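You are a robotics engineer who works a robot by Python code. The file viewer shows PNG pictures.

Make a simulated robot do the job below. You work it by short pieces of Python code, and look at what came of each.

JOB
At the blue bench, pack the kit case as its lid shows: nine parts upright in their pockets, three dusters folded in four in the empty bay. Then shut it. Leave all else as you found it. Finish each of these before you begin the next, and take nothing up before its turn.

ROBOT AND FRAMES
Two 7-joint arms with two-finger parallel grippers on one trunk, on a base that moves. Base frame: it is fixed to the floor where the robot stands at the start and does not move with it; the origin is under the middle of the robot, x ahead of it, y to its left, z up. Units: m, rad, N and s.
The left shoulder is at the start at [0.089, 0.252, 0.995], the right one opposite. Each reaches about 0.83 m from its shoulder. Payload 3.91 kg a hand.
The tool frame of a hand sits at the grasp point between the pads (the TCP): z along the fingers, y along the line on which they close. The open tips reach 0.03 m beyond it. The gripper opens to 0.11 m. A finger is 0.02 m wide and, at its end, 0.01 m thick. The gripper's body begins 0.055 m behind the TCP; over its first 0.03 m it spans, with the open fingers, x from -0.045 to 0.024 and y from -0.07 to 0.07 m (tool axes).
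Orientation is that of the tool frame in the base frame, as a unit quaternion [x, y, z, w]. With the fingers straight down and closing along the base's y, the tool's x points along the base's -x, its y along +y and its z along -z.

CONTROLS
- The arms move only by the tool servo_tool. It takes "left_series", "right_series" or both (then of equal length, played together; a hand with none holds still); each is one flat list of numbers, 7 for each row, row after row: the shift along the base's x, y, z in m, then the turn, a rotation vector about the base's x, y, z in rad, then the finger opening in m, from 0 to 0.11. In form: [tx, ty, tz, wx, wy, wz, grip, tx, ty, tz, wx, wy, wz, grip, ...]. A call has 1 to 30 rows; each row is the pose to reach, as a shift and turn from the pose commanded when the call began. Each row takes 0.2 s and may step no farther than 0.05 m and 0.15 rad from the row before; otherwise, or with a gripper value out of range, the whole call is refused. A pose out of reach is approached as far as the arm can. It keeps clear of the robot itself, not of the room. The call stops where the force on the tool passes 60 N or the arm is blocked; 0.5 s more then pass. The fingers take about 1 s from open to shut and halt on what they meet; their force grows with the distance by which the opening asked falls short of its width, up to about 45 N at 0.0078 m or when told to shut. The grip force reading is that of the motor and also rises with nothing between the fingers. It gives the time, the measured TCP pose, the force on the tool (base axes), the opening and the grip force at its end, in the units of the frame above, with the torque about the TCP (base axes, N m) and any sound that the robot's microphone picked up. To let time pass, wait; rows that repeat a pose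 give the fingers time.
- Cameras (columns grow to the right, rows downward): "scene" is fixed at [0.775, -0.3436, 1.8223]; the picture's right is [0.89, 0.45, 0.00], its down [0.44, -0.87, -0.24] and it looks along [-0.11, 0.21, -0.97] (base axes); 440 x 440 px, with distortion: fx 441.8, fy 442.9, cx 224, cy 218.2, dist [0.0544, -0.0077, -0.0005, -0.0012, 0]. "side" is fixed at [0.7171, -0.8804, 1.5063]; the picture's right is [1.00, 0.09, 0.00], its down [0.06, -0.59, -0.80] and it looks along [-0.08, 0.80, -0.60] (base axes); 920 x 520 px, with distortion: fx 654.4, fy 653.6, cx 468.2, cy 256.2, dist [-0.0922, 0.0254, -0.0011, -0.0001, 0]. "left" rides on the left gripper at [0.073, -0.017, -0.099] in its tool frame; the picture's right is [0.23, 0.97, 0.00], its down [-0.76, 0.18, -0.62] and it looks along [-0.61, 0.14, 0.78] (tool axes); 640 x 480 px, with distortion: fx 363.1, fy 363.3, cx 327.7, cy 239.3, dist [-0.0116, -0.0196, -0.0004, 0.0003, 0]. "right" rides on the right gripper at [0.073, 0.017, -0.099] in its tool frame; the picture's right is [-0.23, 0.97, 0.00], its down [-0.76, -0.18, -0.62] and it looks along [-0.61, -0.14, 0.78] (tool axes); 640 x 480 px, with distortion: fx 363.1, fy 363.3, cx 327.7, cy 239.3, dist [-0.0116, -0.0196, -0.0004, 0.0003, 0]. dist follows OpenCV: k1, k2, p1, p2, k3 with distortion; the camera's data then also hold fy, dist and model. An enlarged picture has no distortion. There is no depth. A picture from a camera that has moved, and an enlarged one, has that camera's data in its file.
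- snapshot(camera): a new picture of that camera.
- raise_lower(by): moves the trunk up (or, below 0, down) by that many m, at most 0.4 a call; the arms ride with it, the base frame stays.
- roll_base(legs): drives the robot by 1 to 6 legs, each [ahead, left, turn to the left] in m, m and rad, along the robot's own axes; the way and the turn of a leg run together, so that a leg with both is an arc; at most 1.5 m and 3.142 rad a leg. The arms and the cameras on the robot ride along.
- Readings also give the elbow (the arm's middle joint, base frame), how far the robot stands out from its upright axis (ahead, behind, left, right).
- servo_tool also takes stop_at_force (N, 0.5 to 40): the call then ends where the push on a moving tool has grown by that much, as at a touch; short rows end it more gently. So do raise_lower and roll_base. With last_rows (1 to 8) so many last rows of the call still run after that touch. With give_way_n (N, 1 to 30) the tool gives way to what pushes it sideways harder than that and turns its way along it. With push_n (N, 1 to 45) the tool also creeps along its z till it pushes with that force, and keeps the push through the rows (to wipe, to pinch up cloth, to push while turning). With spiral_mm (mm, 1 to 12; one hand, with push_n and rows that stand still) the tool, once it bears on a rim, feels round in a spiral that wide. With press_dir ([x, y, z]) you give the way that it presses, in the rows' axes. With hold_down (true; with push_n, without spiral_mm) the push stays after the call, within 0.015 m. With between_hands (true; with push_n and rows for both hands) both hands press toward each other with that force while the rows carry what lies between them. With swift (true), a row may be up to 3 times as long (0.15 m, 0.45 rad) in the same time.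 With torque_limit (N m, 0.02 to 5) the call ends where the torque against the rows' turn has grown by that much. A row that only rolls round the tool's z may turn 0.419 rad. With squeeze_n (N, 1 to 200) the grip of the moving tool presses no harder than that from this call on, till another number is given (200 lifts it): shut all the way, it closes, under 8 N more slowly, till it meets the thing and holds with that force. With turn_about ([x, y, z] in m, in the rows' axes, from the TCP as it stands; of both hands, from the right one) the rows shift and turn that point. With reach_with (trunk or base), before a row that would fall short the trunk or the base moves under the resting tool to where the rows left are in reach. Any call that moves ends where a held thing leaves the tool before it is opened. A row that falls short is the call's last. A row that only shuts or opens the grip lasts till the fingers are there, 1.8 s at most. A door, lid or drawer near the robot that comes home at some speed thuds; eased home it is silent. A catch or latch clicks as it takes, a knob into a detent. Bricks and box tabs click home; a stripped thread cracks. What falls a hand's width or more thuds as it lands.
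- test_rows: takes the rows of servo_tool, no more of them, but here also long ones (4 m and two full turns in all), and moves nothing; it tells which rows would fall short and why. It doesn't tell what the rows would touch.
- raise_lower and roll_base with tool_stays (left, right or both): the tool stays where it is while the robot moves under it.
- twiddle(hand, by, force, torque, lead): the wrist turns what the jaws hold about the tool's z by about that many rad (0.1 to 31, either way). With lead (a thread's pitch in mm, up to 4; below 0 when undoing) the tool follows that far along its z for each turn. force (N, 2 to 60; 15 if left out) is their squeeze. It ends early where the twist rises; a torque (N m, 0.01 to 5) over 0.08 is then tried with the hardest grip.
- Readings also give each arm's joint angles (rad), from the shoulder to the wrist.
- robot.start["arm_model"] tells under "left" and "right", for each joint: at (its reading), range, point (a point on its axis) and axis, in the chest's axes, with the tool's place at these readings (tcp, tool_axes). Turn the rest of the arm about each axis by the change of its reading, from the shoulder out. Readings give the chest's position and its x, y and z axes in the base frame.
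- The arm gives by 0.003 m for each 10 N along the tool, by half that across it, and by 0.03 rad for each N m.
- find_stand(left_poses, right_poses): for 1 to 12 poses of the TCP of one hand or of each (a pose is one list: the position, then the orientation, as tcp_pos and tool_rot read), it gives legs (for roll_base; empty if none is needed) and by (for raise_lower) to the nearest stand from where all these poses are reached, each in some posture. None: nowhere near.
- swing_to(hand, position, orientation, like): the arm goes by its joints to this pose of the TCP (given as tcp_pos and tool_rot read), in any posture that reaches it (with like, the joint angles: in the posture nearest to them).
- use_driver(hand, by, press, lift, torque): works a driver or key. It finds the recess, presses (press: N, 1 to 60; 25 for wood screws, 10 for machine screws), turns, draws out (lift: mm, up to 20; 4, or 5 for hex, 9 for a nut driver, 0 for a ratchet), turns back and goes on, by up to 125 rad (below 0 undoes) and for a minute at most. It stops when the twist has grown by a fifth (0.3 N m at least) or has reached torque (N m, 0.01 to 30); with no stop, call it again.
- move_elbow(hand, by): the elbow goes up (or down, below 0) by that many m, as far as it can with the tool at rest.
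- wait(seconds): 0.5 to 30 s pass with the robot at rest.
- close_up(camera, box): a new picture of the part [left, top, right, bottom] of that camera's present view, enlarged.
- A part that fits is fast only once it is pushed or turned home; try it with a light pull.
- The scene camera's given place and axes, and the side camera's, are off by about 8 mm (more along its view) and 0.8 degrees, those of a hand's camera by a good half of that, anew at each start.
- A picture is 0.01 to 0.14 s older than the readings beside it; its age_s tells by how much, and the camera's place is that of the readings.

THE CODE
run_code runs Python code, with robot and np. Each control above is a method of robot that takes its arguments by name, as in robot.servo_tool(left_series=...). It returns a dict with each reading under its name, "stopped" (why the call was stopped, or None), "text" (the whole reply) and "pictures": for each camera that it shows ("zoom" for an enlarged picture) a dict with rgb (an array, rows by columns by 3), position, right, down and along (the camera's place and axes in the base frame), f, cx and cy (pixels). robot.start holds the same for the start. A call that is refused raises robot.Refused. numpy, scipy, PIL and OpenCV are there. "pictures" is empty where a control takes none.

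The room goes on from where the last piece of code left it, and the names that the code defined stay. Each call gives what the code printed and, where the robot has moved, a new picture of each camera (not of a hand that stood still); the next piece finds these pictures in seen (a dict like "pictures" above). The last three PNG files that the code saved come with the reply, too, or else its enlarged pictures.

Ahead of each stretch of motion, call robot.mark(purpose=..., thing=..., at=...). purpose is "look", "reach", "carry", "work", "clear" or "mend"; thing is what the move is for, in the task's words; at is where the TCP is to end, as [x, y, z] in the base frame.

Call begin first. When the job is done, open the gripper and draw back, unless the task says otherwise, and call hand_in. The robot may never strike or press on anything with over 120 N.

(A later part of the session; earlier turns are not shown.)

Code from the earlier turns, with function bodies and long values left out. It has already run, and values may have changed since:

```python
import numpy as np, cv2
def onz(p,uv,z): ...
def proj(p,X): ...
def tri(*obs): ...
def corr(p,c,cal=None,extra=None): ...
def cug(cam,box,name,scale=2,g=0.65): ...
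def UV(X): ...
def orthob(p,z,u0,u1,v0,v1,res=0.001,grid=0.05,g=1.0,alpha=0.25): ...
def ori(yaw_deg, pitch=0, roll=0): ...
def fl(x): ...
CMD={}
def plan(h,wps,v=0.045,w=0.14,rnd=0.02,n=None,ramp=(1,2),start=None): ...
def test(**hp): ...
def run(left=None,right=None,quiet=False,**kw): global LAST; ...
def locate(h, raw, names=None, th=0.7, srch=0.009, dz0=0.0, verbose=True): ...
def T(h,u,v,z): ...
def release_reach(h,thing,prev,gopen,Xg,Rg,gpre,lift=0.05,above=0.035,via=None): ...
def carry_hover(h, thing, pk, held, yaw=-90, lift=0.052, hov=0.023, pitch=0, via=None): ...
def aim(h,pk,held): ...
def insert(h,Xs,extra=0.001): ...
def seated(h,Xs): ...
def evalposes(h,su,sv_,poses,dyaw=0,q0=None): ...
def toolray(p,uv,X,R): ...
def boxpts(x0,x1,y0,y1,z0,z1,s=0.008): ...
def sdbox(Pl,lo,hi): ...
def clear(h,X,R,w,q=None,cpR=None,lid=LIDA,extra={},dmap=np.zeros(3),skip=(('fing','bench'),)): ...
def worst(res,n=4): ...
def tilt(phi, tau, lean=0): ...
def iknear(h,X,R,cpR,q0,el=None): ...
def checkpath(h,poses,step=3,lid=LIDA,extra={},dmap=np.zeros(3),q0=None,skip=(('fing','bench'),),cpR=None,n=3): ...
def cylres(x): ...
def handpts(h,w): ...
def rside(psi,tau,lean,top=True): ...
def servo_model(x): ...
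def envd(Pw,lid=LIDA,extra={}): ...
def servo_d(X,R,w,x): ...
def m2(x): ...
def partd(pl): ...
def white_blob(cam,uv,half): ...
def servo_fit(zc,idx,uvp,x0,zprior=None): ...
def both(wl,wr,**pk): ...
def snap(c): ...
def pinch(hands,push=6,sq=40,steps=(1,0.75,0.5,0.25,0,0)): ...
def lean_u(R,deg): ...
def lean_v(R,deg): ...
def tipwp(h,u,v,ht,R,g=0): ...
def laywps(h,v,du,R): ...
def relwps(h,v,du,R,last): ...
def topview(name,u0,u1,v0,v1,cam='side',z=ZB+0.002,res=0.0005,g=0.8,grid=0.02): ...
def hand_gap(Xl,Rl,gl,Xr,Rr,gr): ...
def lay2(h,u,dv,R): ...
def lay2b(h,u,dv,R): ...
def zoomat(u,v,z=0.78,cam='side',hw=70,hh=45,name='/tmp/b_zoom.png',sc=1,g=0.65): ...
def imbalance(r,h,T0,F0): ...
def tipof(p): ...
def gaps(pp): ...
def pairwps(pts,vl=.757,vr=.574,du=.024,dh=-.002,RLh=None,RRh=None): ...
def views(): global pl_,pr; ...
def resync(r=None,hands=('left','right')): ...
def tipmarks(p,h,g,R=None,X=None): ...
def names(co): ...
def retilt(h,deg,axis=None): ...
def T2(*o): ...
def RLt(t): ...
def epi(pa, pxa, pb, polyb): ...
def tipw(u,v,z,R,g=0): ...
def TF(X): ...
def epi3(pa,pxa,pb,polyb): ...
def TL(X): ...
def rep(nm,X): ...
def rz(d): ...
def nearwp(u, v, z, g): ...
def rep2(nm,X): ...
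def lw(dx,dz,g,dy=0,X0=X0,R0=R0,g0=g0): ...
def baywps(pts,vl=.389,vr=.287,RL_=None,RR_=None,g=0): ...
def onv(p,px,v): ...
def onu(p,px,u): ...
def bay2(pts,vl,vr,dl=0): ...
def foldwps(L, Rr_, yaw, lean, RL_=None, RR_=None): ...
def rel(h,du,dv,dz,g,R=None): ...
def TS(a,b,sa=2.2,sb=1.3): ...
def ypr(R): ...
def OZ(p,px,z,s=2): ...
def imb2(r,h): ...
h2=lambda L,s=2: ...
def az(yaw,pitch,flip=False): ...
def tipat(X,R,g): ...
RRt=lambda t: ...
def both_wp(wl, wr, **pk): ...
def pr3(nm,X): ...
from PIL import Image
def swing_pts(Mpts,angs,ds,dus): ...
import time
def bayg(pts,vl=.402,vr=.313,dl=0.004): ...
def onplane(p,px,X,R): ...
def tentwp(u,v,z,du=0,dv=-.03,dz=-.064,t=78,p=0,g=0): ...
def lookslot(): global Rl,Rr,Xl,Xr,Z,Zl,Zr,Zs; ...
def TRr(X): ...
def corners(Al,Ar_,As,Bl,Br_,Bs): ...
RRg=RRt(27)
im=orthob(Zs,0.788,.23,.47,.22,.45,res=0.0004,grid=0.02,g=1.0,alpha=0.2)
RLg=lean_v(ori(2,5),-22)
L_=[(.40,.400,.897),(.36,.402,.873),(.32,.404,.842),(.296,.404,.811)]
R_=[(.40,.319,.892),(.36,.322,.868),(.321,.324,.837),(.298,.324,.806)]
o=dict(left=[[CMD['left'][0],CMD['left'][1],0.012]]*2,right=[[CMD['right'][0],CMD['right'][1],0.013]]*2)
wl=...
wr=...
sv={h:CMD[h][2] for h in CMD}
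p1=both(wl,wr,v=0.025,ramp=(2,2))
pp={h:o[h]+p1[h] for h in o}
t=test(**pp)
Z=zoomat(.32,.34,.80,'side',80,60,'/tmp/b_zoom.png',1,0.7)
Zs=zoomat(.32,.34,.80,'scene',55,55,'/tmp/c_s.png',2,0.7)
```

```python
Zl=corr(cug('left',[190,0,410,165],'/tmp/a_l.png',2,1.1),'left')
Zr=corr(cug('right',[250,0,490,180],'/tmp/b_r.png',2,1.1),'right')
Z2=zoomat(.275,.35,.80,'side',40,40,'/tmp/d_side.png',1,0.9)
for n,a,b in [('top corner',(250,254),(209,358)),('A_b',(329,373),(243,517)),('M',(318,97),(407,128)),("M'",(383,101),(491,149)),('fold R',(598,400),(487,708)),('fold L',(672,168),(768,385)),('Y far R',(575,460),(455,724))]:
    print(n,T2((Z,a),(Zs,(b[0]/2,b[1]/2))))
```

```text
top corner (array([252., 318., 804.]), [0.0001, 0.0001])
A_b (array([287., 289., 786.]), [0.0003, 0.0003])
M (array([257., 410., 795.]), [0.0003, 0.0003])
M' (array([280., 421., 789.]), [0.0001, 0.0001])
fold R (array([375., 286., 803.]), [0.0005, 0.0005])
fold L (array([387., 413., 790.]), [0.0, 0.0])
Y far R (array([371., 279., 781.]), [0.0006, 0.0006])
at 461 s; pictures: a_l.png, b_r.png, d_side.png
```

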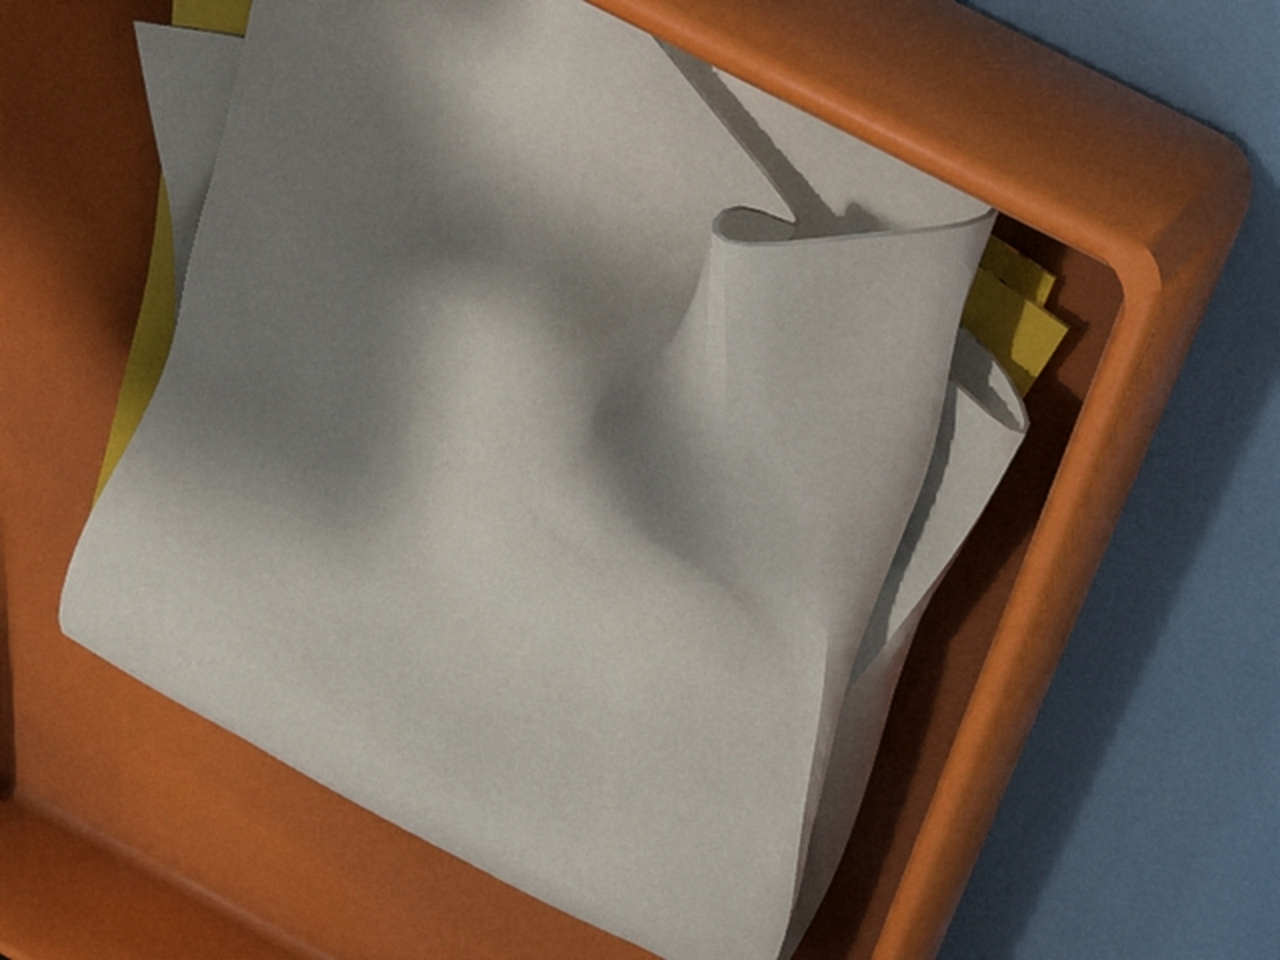

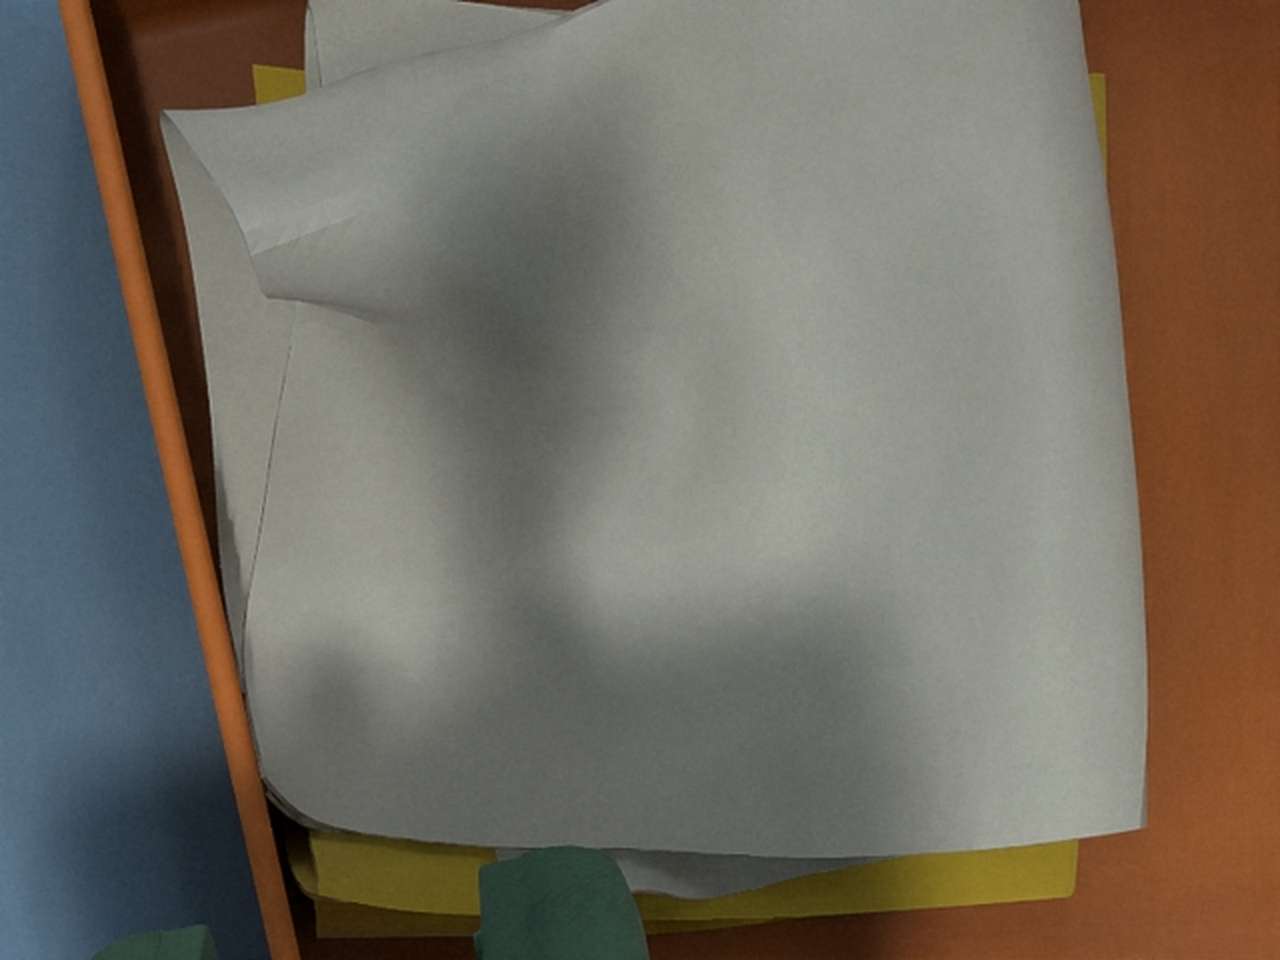

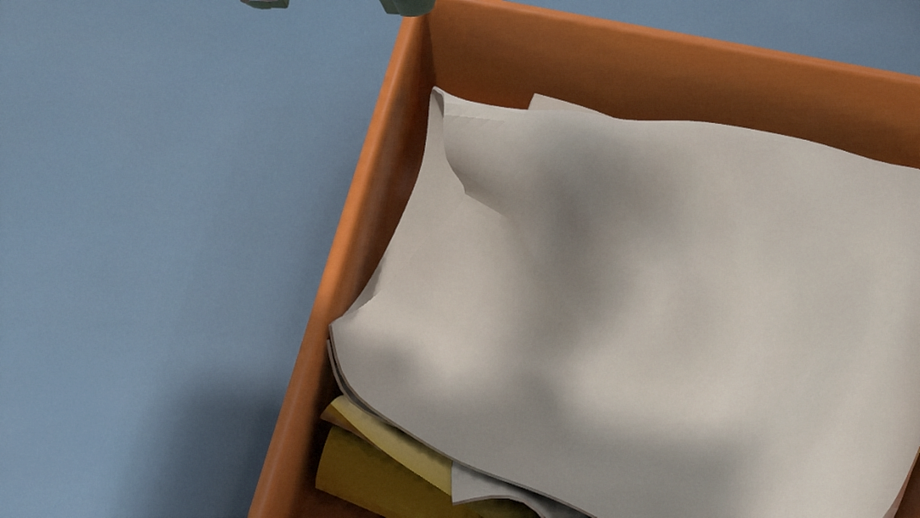

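```python
Zs2=zoomat(.28,.385,.80,'scene',22,22,'/tmp/c_s.png',2,0.9)
edgeR=h2([(162,112),(200,160),(232,205),(250,255),(266,294)])
for px in h2([(995,213),(930,230),(860,237),(790,241),(735,243),(715,228),(722,211),(750,207),(795,222)]):
    X=epi3(Zl,px,Zr,edgeR); q=proj(Zr,[X])[0]; print(px,np.round(UV(X)*1000),np.round(q*2),tri((Zl,px),(Zr,q))[1],np.round(proj(Zs2,[X])[0]*2),np.round(proj(Z2,[X])[0]))
print(T2((Zl,(995/2,213/2)),(Zr,(162/2,112/2)),(Z2,(433,88))))
print('pleat end',T2((Zr,(380/2,322/2)),(Z2,(505,215))),T2((Zl,(668/2,345/2)),(Z2,(505,215))))
print('case corner',T2((Zl,(1128/2,288/2)),(Z,(315,50))))
```

```text
(497.5, 106.5) [267. 405. 768.] [237. 218.] [0.0, 0.0] [438. 293.] [465. 188.]
(465.0, 115.0) [267. 402. 782.] [234. 210.] [0.0, 0.0] [422. 291.] [462. 156.]
(430.0, 118.5) [266. 396. 792.] [238. 223.] [0.0, 0.0] [400. 308.] [460. 140.]
(395.0, 120.5) [266. 391. 801.] [245. 242.] [0.0, 0.0] [378. 330.] [457. 129.]
(367.5, 121.5) [267. 387. 807.] [252. 259.] [0.0, 0.0] [360. 349.] [456. 122.]
(357.5, 114.0) [267. 383. 804.] [265. 294.] [0.0001, 0.0001] [346. 383.] [456. 142.]
(361.0, 105.5) [267. 383. 802.] [261. 298.] [0.0005, 0.0005] [342. 382.] [453. 146.]
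(375.0, 103.5) [267. 385. 798.] [262. 299.] [0.0004, 0.0004] [349. 382.] [455. 158.]
(397.5, 111.0) [268. 389. 793.] [259. 277.] [0.0, 0.0] [370. 363.] [459. 159.]
(array([258., 412., 793.]), [0.0009, 0.0017, 0.0009])
pleat end (array([282., 381., 786.]), [0.0016, 0.0016]) (array([285., 375., 794.]), [0.0037, 0.0037])
case corner (array([253., 430., 800.]), [0.0011, 0.0011])
at 461 s; pictures: c_s.png
```

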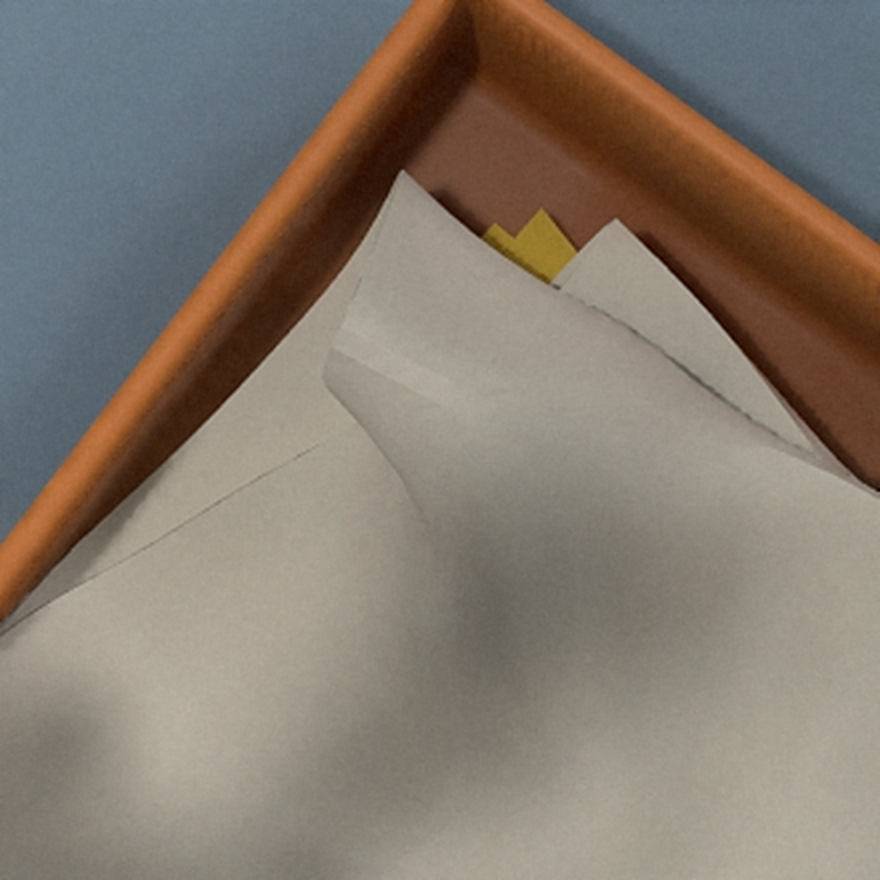

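```python
edgeS=h2([(402,171),(380,225),(358,290),(338,345),(325,378),(345,410)])
edgeZ=[(433,88),(443,100),(444,130),(447,160),(462,180),(466,195)]
for px in h2([(995,213),(930,230),(860,237),(790,241),(735,243),(715,228),(722,211)]):
    X=epi3(Zl,px,Zs2,edgeS); q=proj(Zs2,[X])[0]; print(px,np.round(UV(X)*1000),np.round(q*2),tri((Zl,px),(Zs2,q))[1],np.round(proj(Z2,[X])[0]))
for px in edgeS[:-1]:
    X=epi3(Zs2,px,Zr,edgeR); q=proj(Zr,[X])[0]; print('S-R',np.round(UV(X)*1000),np.round(q*2))
print('end',T2((Zs2,(425/2,520/2)),(Z2,(505,215))), 'A edge under pleat',T2((Zs2,(345/2,432/2)),(Z2,(466,195))))
print('B_t edge',[np.round(UV(onz(Zs2,p,0.789))*1000) for p in h2([(360,250),(270,350),(160,460)])])
print('spine',[np.round(UV(onz(Zs2,p,0.792))*1000) for p in h2([(460,222),(555,287),(650,345),(760,425)])])
print(np.round(UV(tipof(CMD['left']))*1000),np.round(UV(tipof(CMD['right']))*1000))
```

```text
(497.5, 106.5) [257. 411. 791.] [406. 170.] [0.0003, 0.0003] [433.  97.]
(465.0, 115.0) [258. 407. 802.] [399. 177.] [0.0, 0.0] [435.  74.]
(430.0, 118.5) [259. 401. 807.] [383. 217.] [0.0, 0.0] [438.  76.]
(395.0, 120.5) [261. 395. 811.] [366. 264.] [0.0, 0.0] [442.  84.]
(367.5, 121.5) [263. 389. 814.] [352. 305.] [0.0, 0.0] [445.  92.]
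(357.5, 114.0) [264. 385. 810.] [339. 342.] [0.0, 0.0] [446. 114.]
(361.0, 105.5) [265. 384. 805.] [331. 361.] [0.0, 0.0] [445. 133.]
S-R [258. 407. 807.] [158. 110.]
S-R [261. 397. 821.] [184. 140.]
S-R [264. 388. 828.] [222. 190.]
S-R [265. 382. 825.] [248. 247.]
S-R [266. 379. 823.] [262. 283.]
end (array([282., 378., 788.]), [0.0013, 0.0013]) A edge under pleat (array([271., 381., 789.]), [0.0006, 0.0006])
B_t edge [array([258., 400., 789.]), array([257., 383., 789.]), array([254., 365., 789.])]
spine [array([266., 409., 792.]), array([280., 410., 792.]), array([293., 411., 792.]), array([309., 411., 792.])]
[256. 454. 941.] [258. 294. 936.]
at 461 s; pictures: none, as the robot has not moved
```

```python
Rp=lean_v(ori(0,25),-10)
wl=[tipw(.262,.40,.865,Rp,.028),tipw(.2765,.391,.800,Rp,.028)]
pl=plan('left',wl,v=0.03,ramp=(1,3))
t=test(left=pl); print(len(pl),t,[int(1000*hand_gap(*p,*CMD['right'])[0]) for p in pl]); assert 'every row' in t
checkpath('left',pl,3,n=2)
robot.mark(purpose='mend',thing='overshot top half of the grey duster',at=fl(pl[-1][0]))
r=run(left=pl)
Zl=corr(cug('left',[200,60,460,255],'/tmp/a_l.png',2,0.9),'left')
Z2=zoomat(.275,.37,.80,'side',40,30,'/tmp/d_side.png',1,0.9)
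```

```text
8 every row is in reach [107, 94, 82, 62, 54, 50, 51, 51]
0 [249. 453. 951.] e0.000 m0.65 el [0.15 0.82 1.15] [('fing-case', 117), ('elbow-shelf', 128)]
3 [252. 408. 890.] e0.000 m0.49 el [0.16 0.74 1.14] [('fing-case', 54), ('body-case', 129)]
6 [264. 396. 831.] e0.000 m0.43 el [0.16 0.72 1.1 ] [('fing-case', 10), ('body-case', 68)]
7 [265. 395. 823.] e0.000 m0.42 el [0.16 0.71 1.1 ] [('fing-case', 9), ('body-case', 61)]
t=463.1 stopped=None
  left uvz [265.  395.1 823. ] ypr [  4.6  24.4 -11.2] w 0.0276 gf 0.1 F [0.2, -0.6, 0.0] q [ 2.14  0.02 -1.92  1.62 -2.04  1.11 -1.32] el [0.16 0.72 1.1 ]
   > left joints allow a turn about the tool's z of: [1.745, -5.061]
at 463 s; pictures: scene, left, side, a_l.png, d_side.png
```

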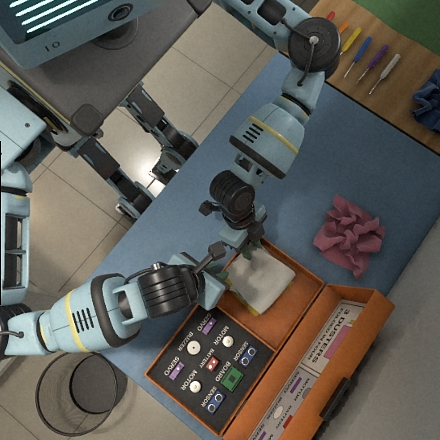

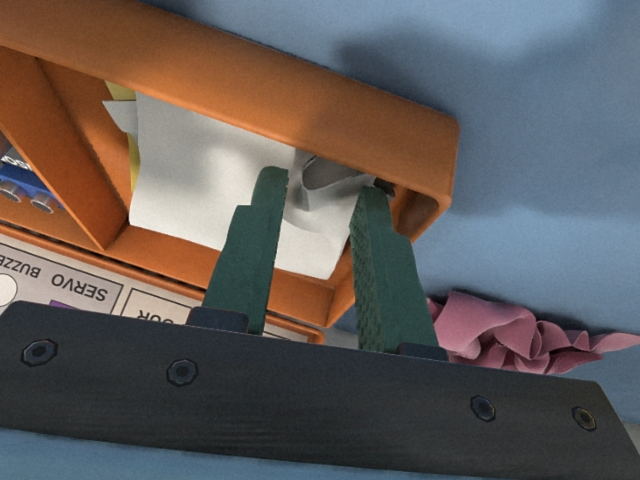

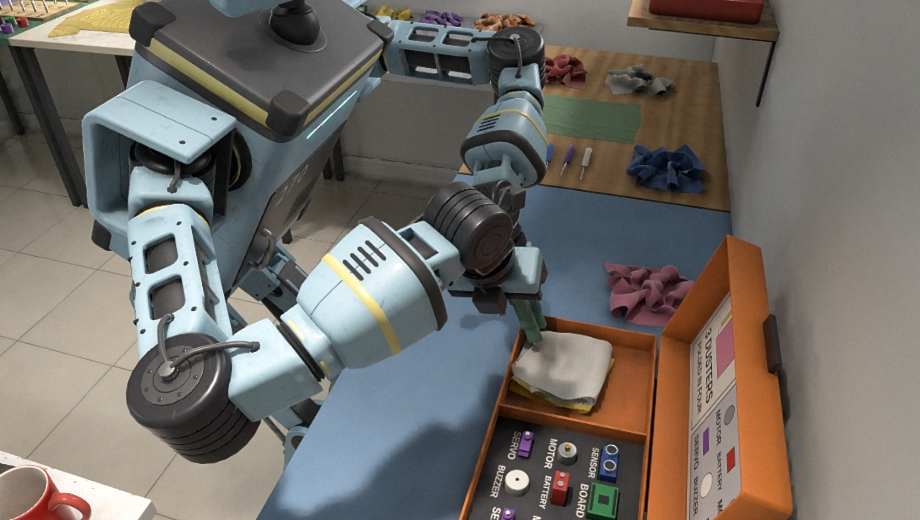

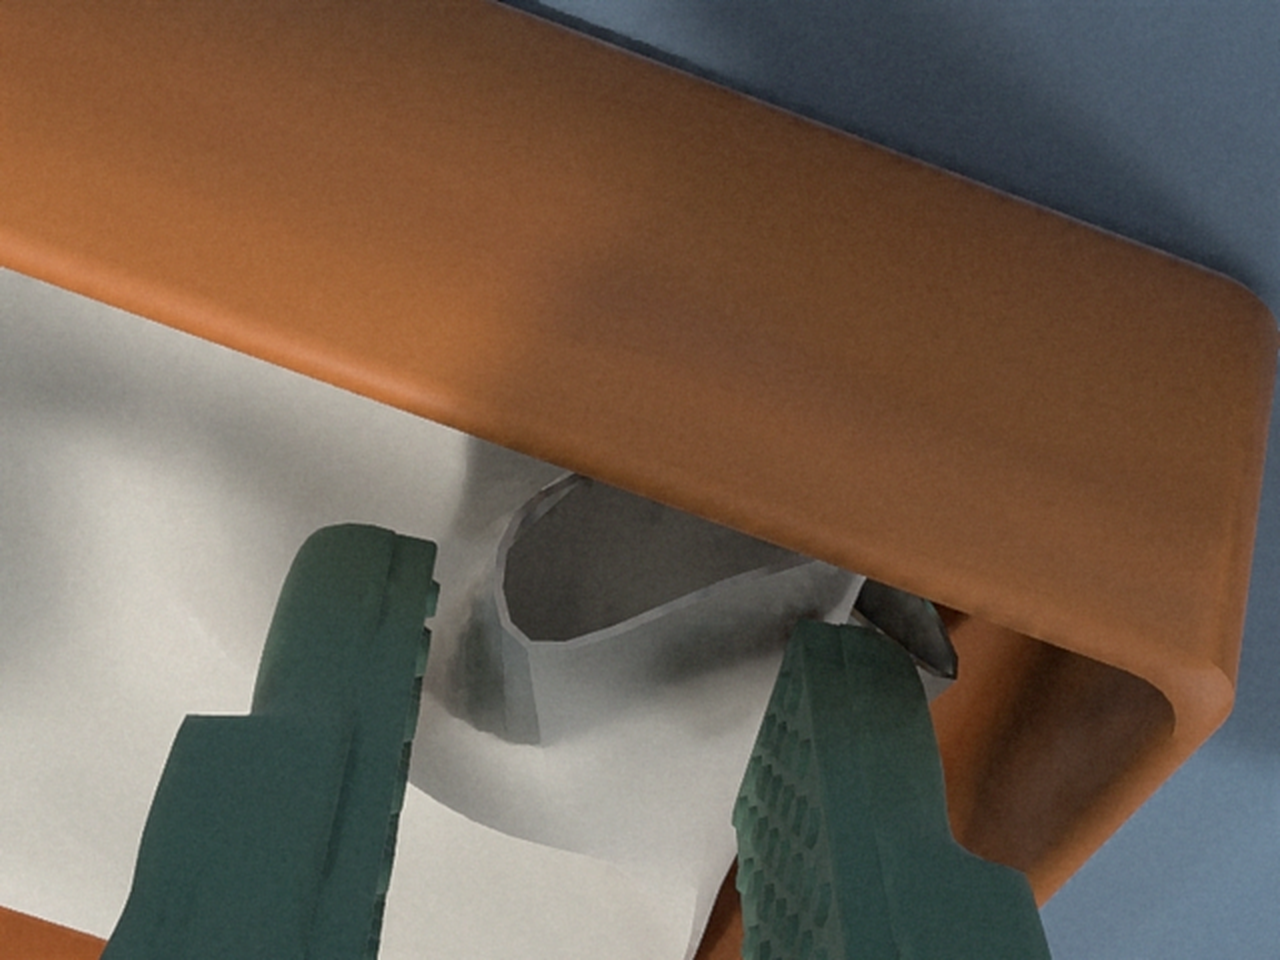

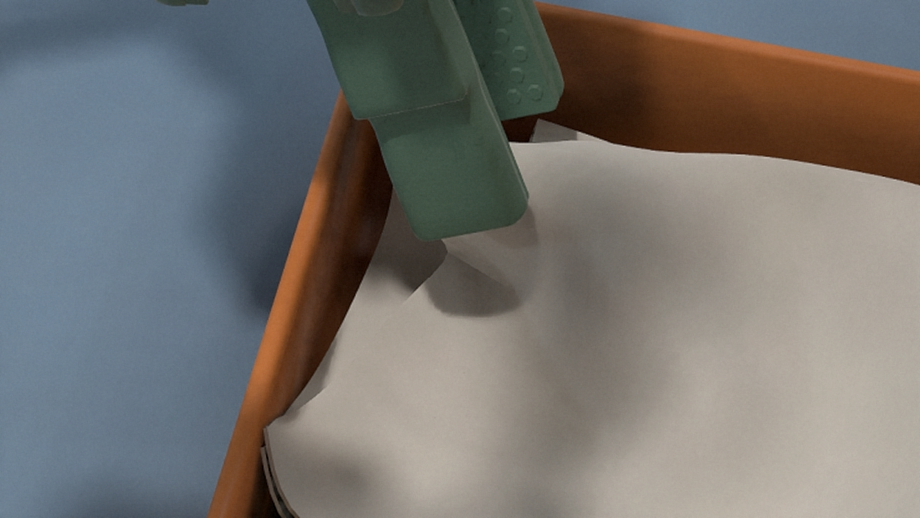

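```python
a=rel('left',-.001,-.002,-.003,0.02); b=rel('left',-.001,-.002,-.004,0.008); c=rel('left',-.001,-.002,-.004,0.0)
r=run(left=[list(a),list(b),list(c),list(c)],squeeze_n=40)
if r['left_gripper_width']>0.001:
    pl=plan('left',[rel('left',.004,0,.02,0),rel('left',.022,0,.042,0,R=lean_v(ori(0,20),-14))],v=0.015)
    print([int(1000*hand_gap(*p,*CMD['right'])[0]) for p in pl])
    r=run(left=pl); time.sleep(1)
Z=zoomat(.32,.34,.80,'side',80,60,'/tmp/b_zoom.png',1,0.8)
Zs=zoomat(.32,.34,.80,'scene',55,55,'/tmp/c_s.png',2,0.8)
Zr=corr(cug('right',[250,0,490,180],'/tmp/d_r.png',2,1.1),'right')
```

```text
t=464.4 stopped=None
  left uvz [264.6 392.8 819.4] ypr [  4.6  24.5 -11.2] w 0.0018 gf 45.0 F [0.1, -0.9, 0.5] q [ 2.13  0.01 -1.92  1.61 -2.05  1.11 -1.31] el [0.16 0.71 1.09]
   > left joints allow a turn about the tool's z of: [1.745, -4.887]
[48, 47, 48, 49, 50]
t=465.7 stopped=None
  left uvz [289.3 394.5 862. ] ypr [  5.3  19.2 -14.9] w 0.0018 gf 45.3 F [-0.3, -1.0, 0.6] q [ 2.16  0.07 -1.82  1.55 -1.86  1.08 -1.5 ] el [0.16 0.73 1.11]
   > left joints allow a turn about the tool's z of: [1.571, -5.061]
at 466 s; pictures: scene, left, side, b_zoom.png, c_s.png, d_r.png
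```

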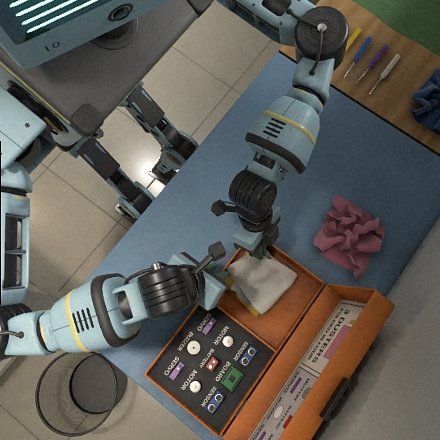

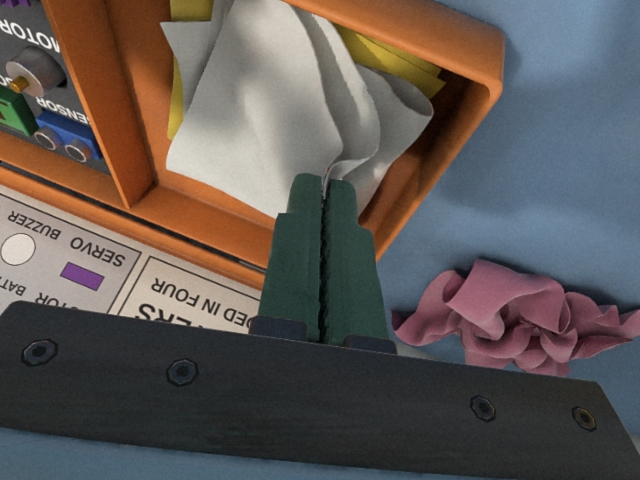

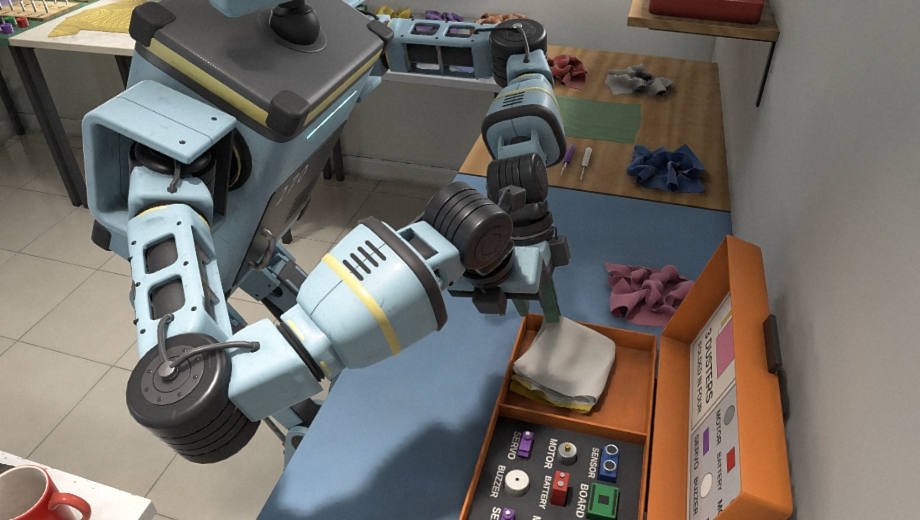

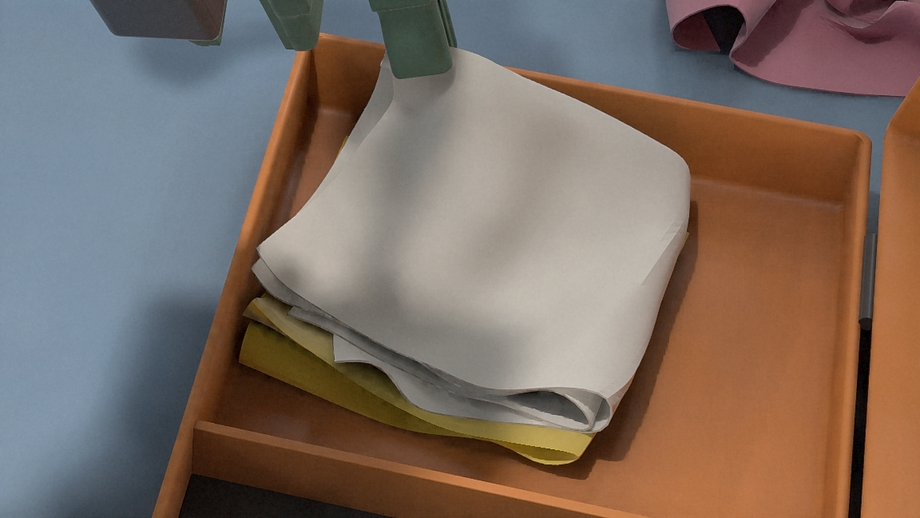

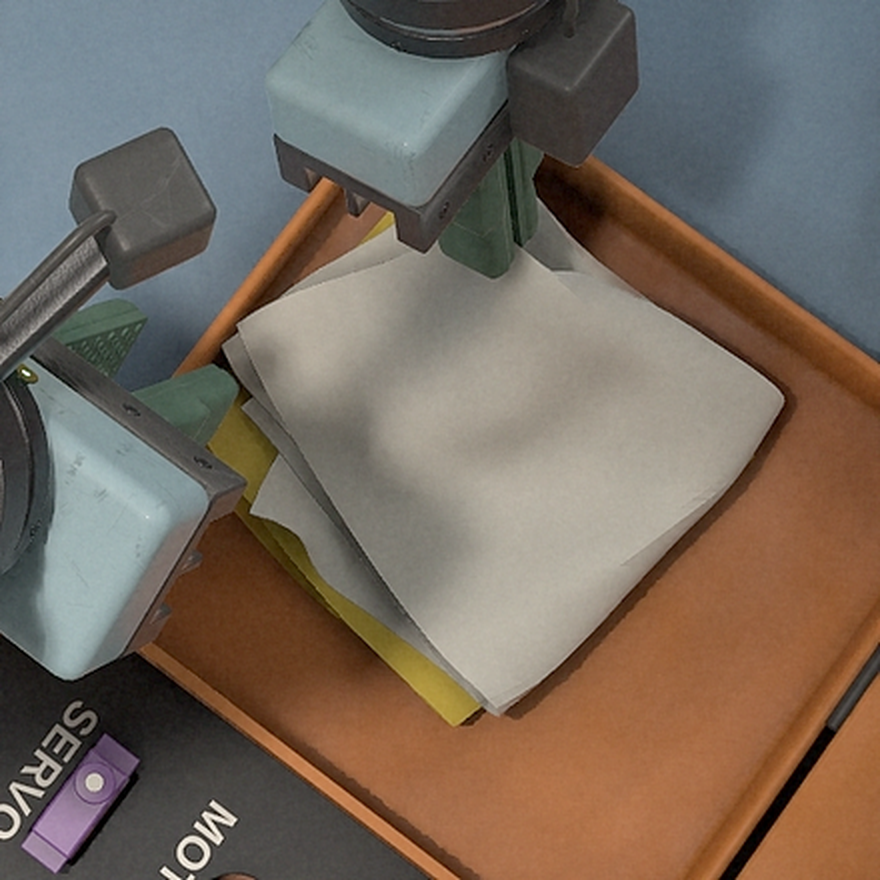

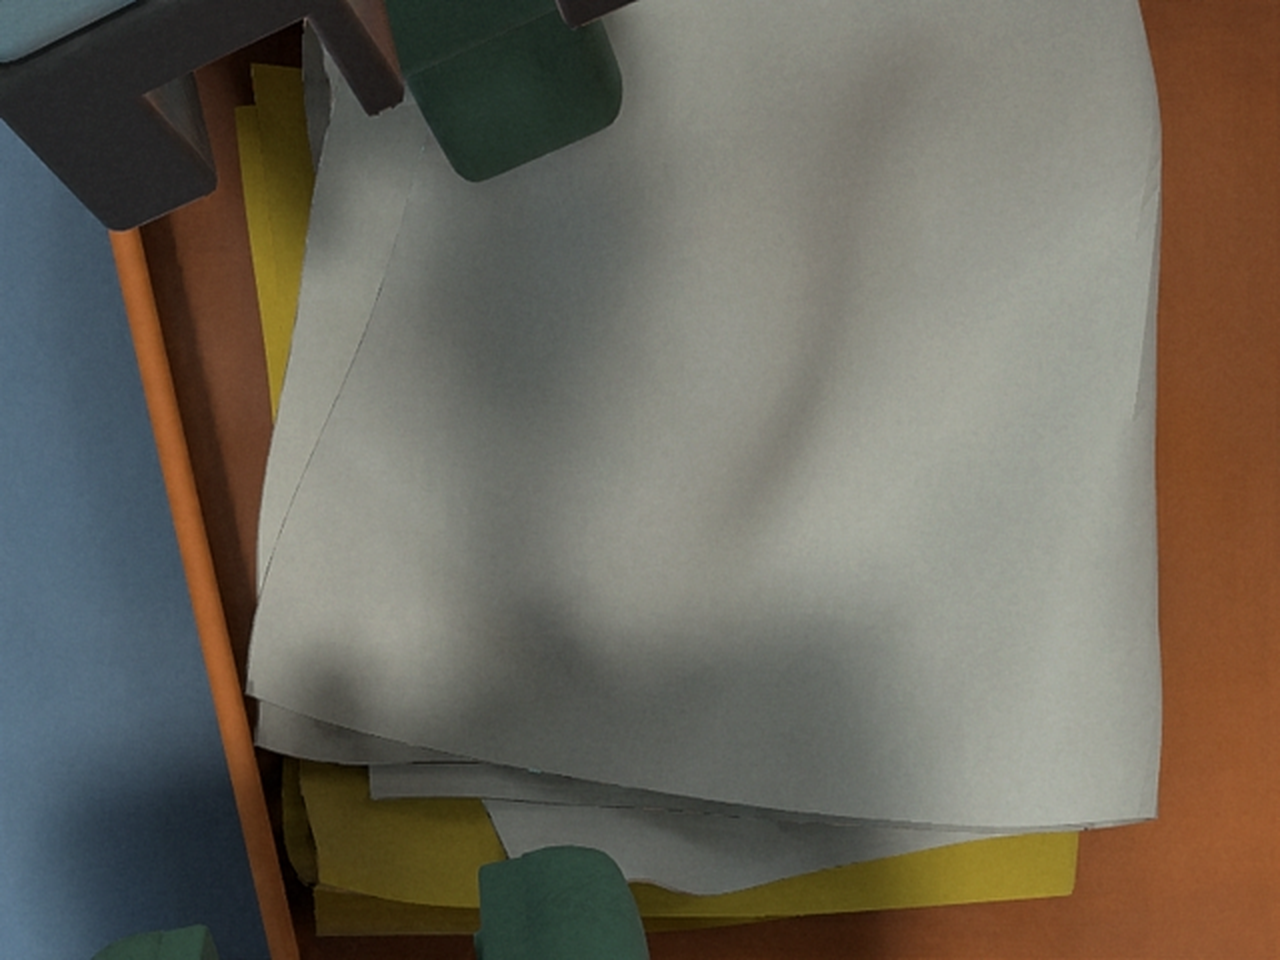

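```python
Rp2=lean_v(ori(8,25),-14)
pl=plan('left',[tipw(.290,.384,.815,Rp2),tipw(.292,.380,.803,Rp2),tipw(.306,.377,.801,lean_v(ori(14,25),-14))],v=0.012,rnd=0.008)
g=[int(1000*hand_gap(*p,*CMD['right'])[0]) for p in pl]; print(g); assert min(g)>25
r=run(left=pl); time.sleep(1)
Z=zoomat(.32,.34,.80,'side',80,60,'/tmp/b_zoom.png',1,0.8)
Zs=zoomat(.32,.34,.80,'scene',55,55,'/tmp/c_s.png',2,0.8)
Zr=corr(cug('right',[250,0,490,180],'/tmp/d_r.png',2,1.1),'right')
```

```text
[46, 43, 40, 38, 30, 28]
t=467.3 stopped=None
  left uvz [295.  380.3 824.2] ypr [ 19.9  20.7 -14.8] w 0.0018 gf 45.1 F [0.2, -0.9, 0.2] q [ 2.09 -0.04 -1.87  1.44 -1.98  1.14 -1.21] el [0.16 0.69 1.08]
   > left joints allow a turn about the tool's z of: [1.745, -4.712]
at 467 s; pictures: scene, left, side, b_zoom.png, c_s.png, d_r.png
```

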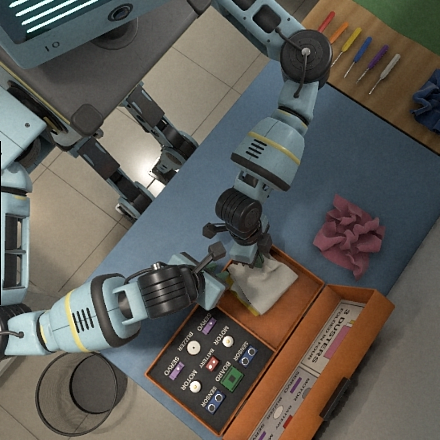

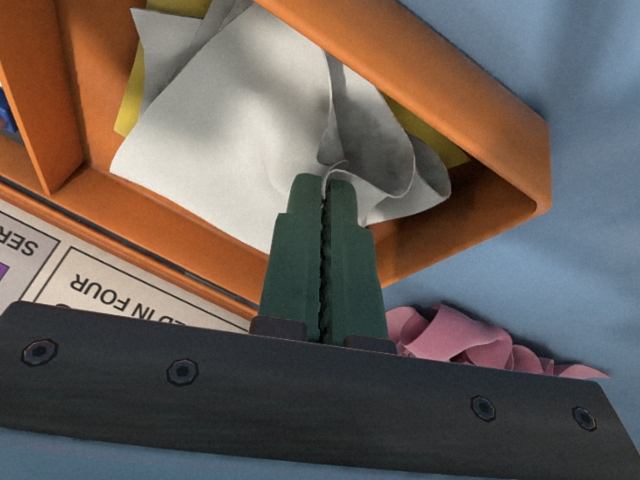

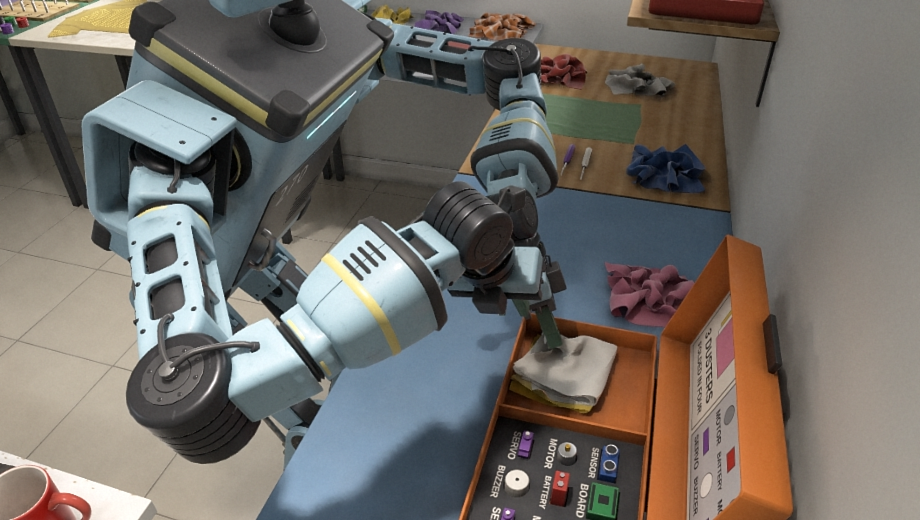

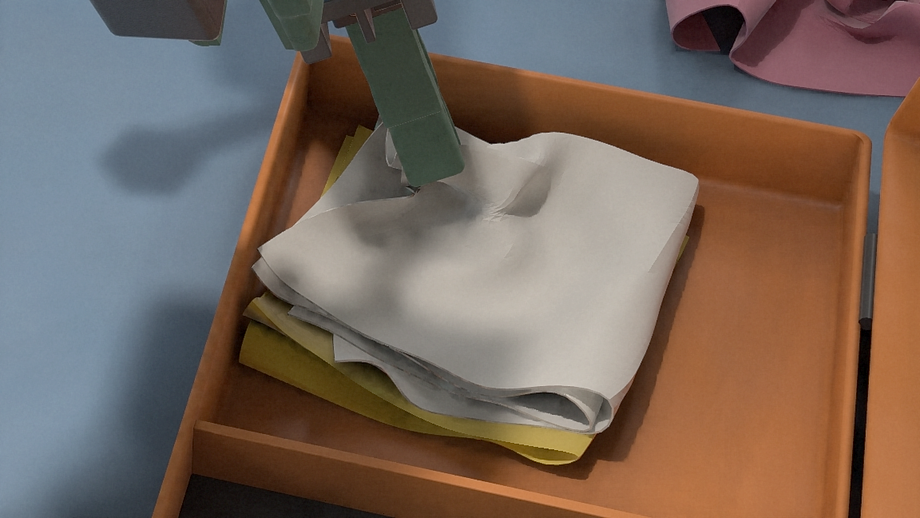

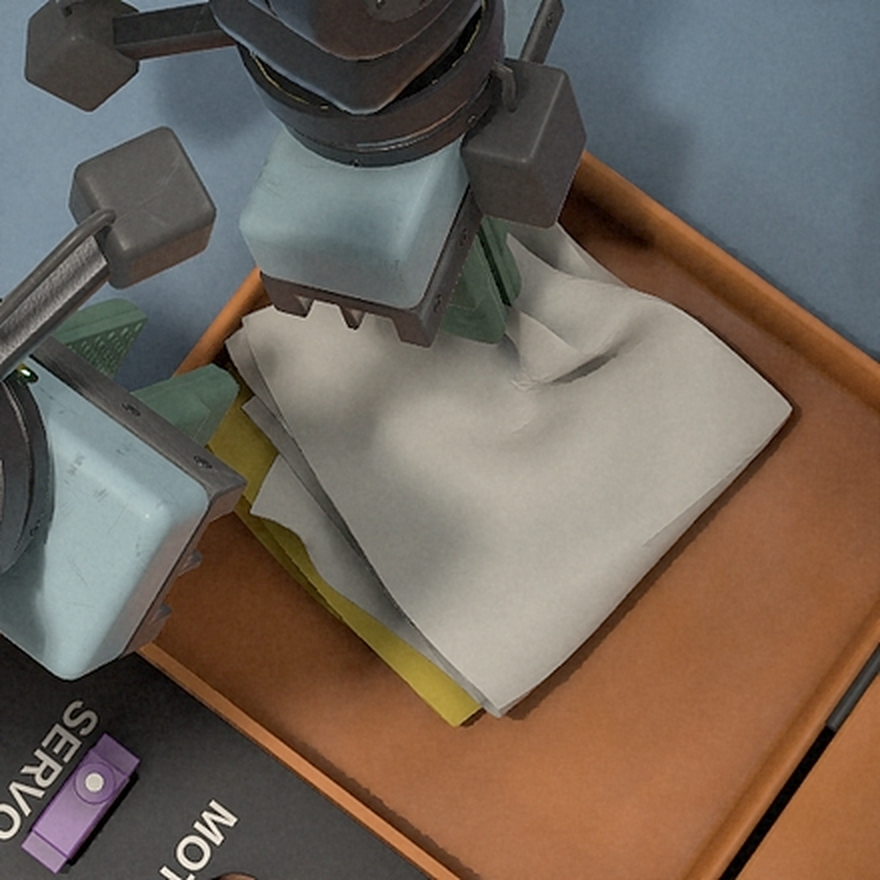

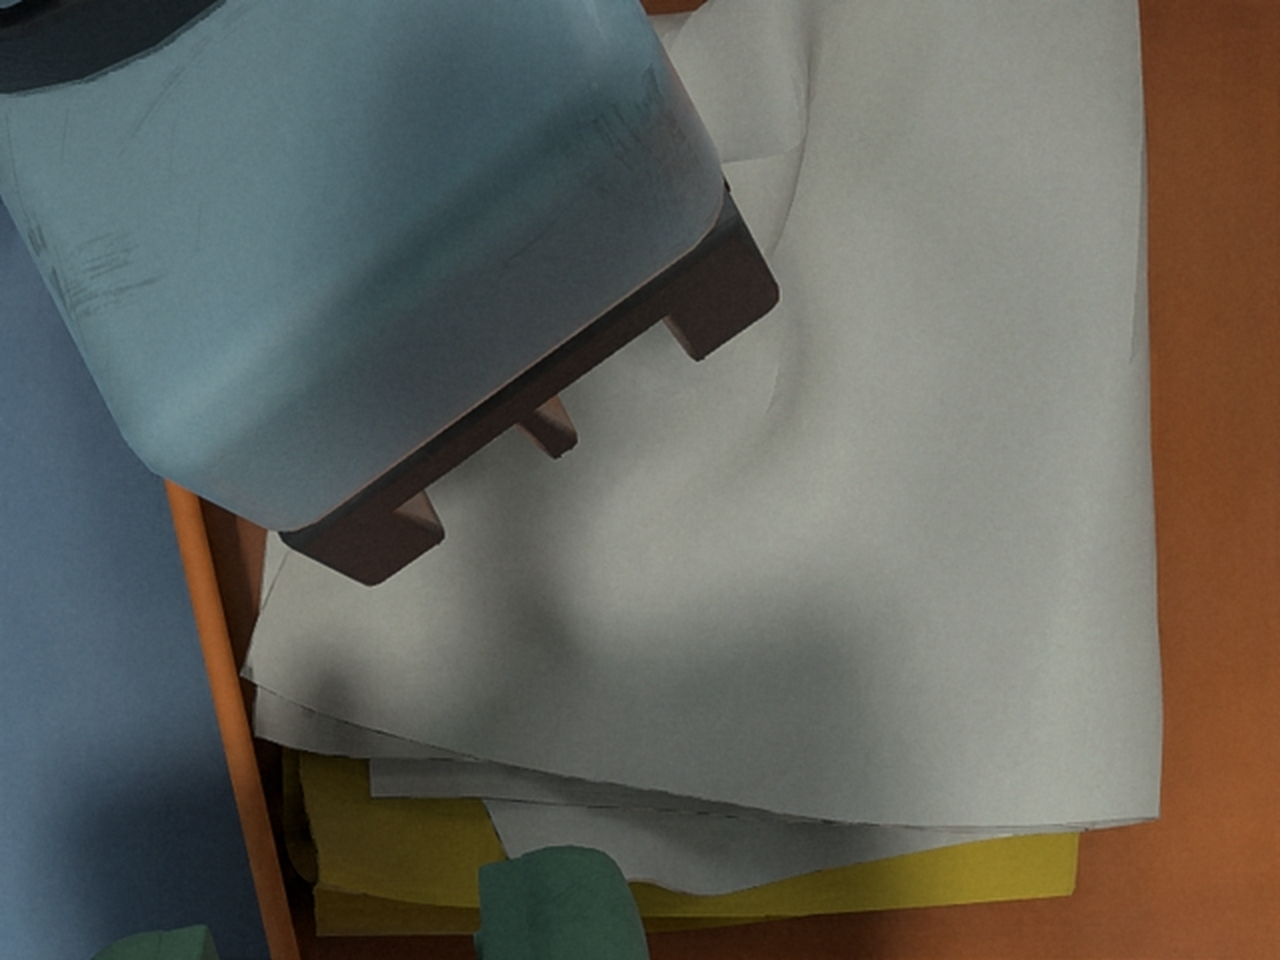

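```python
wl=[tipw(.305,.385,.835,lean_v(ori(5,22),-16)),tipw(.338,.388,.88,lean_v(ori(0,12),-20))]
wr=[tipw(.25,.288,.915,lean_u(RRt(35),14),.025),tipw(.24,.285,.885,lean_u(RRt(42),18),.03)]
pp=both(wl,wr,v=0.016)
print(gaps(pp)); t=test(**pp); print(t); assert 'every row' in t and min(g for g,_ in gaps(pp))>25
checkpath('right',pp['right'],9,n=2)
r=run(**pp); time.sleep(1.5)
Z=zoomat(.32,.34,.82,'side',70,50,'/tmp/b_zoom.png',1,0.8)
Zs=zoomat(.31,.35,.81,'scene',45,45,'/tmp/c_s.png',2,0.8)
```

```text
[(34, 155), (43, 143), (52, 135), (63, 132), (80, 134), (98, 139), (107, 142)]
every row is in reach
0 [252. 280. 953.] e0.000 m0.51 el [ 0.02 -0.03  1.04] [('fing-case', 118), ('body-case', 176)]
6 [234. 267. 904.] e0.000 m0.44 el [-0.04 -0.06  1.02] [('fing-case', 73), ('body-case', 112)]
t=469.3 stopped=None
  left uvz [332.7 396.8 904.2] ypr [  4.5  11.4 -20.6] w 0.0018 gf 44.9 F [-0.7, -0.3, 0.5] q [ 2.13  0.1  -1.67  1.33 -1.61  1.09 -1.84] el [0.16 0.74 1.1 ]
  right uvz [233.8 266.8 903.7] ypr [-74.7 -39.4  23.5] w 0.0301 gf 0.1 F [-0.4, 0.1, -0.5] q [ 1.47  1.17 -1.    2.07 -1.43  0.96 -0.97] el [-0.04 -0.06  1.02]
   > left joints allow a turn about the tool's z of: [1.047, -4.887] | right joints allow a turn about the tool's z of: [4.014, -1.92]
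at 469 s; pictures: scene, right, left, side, b_zoom.png, c_s.png
```

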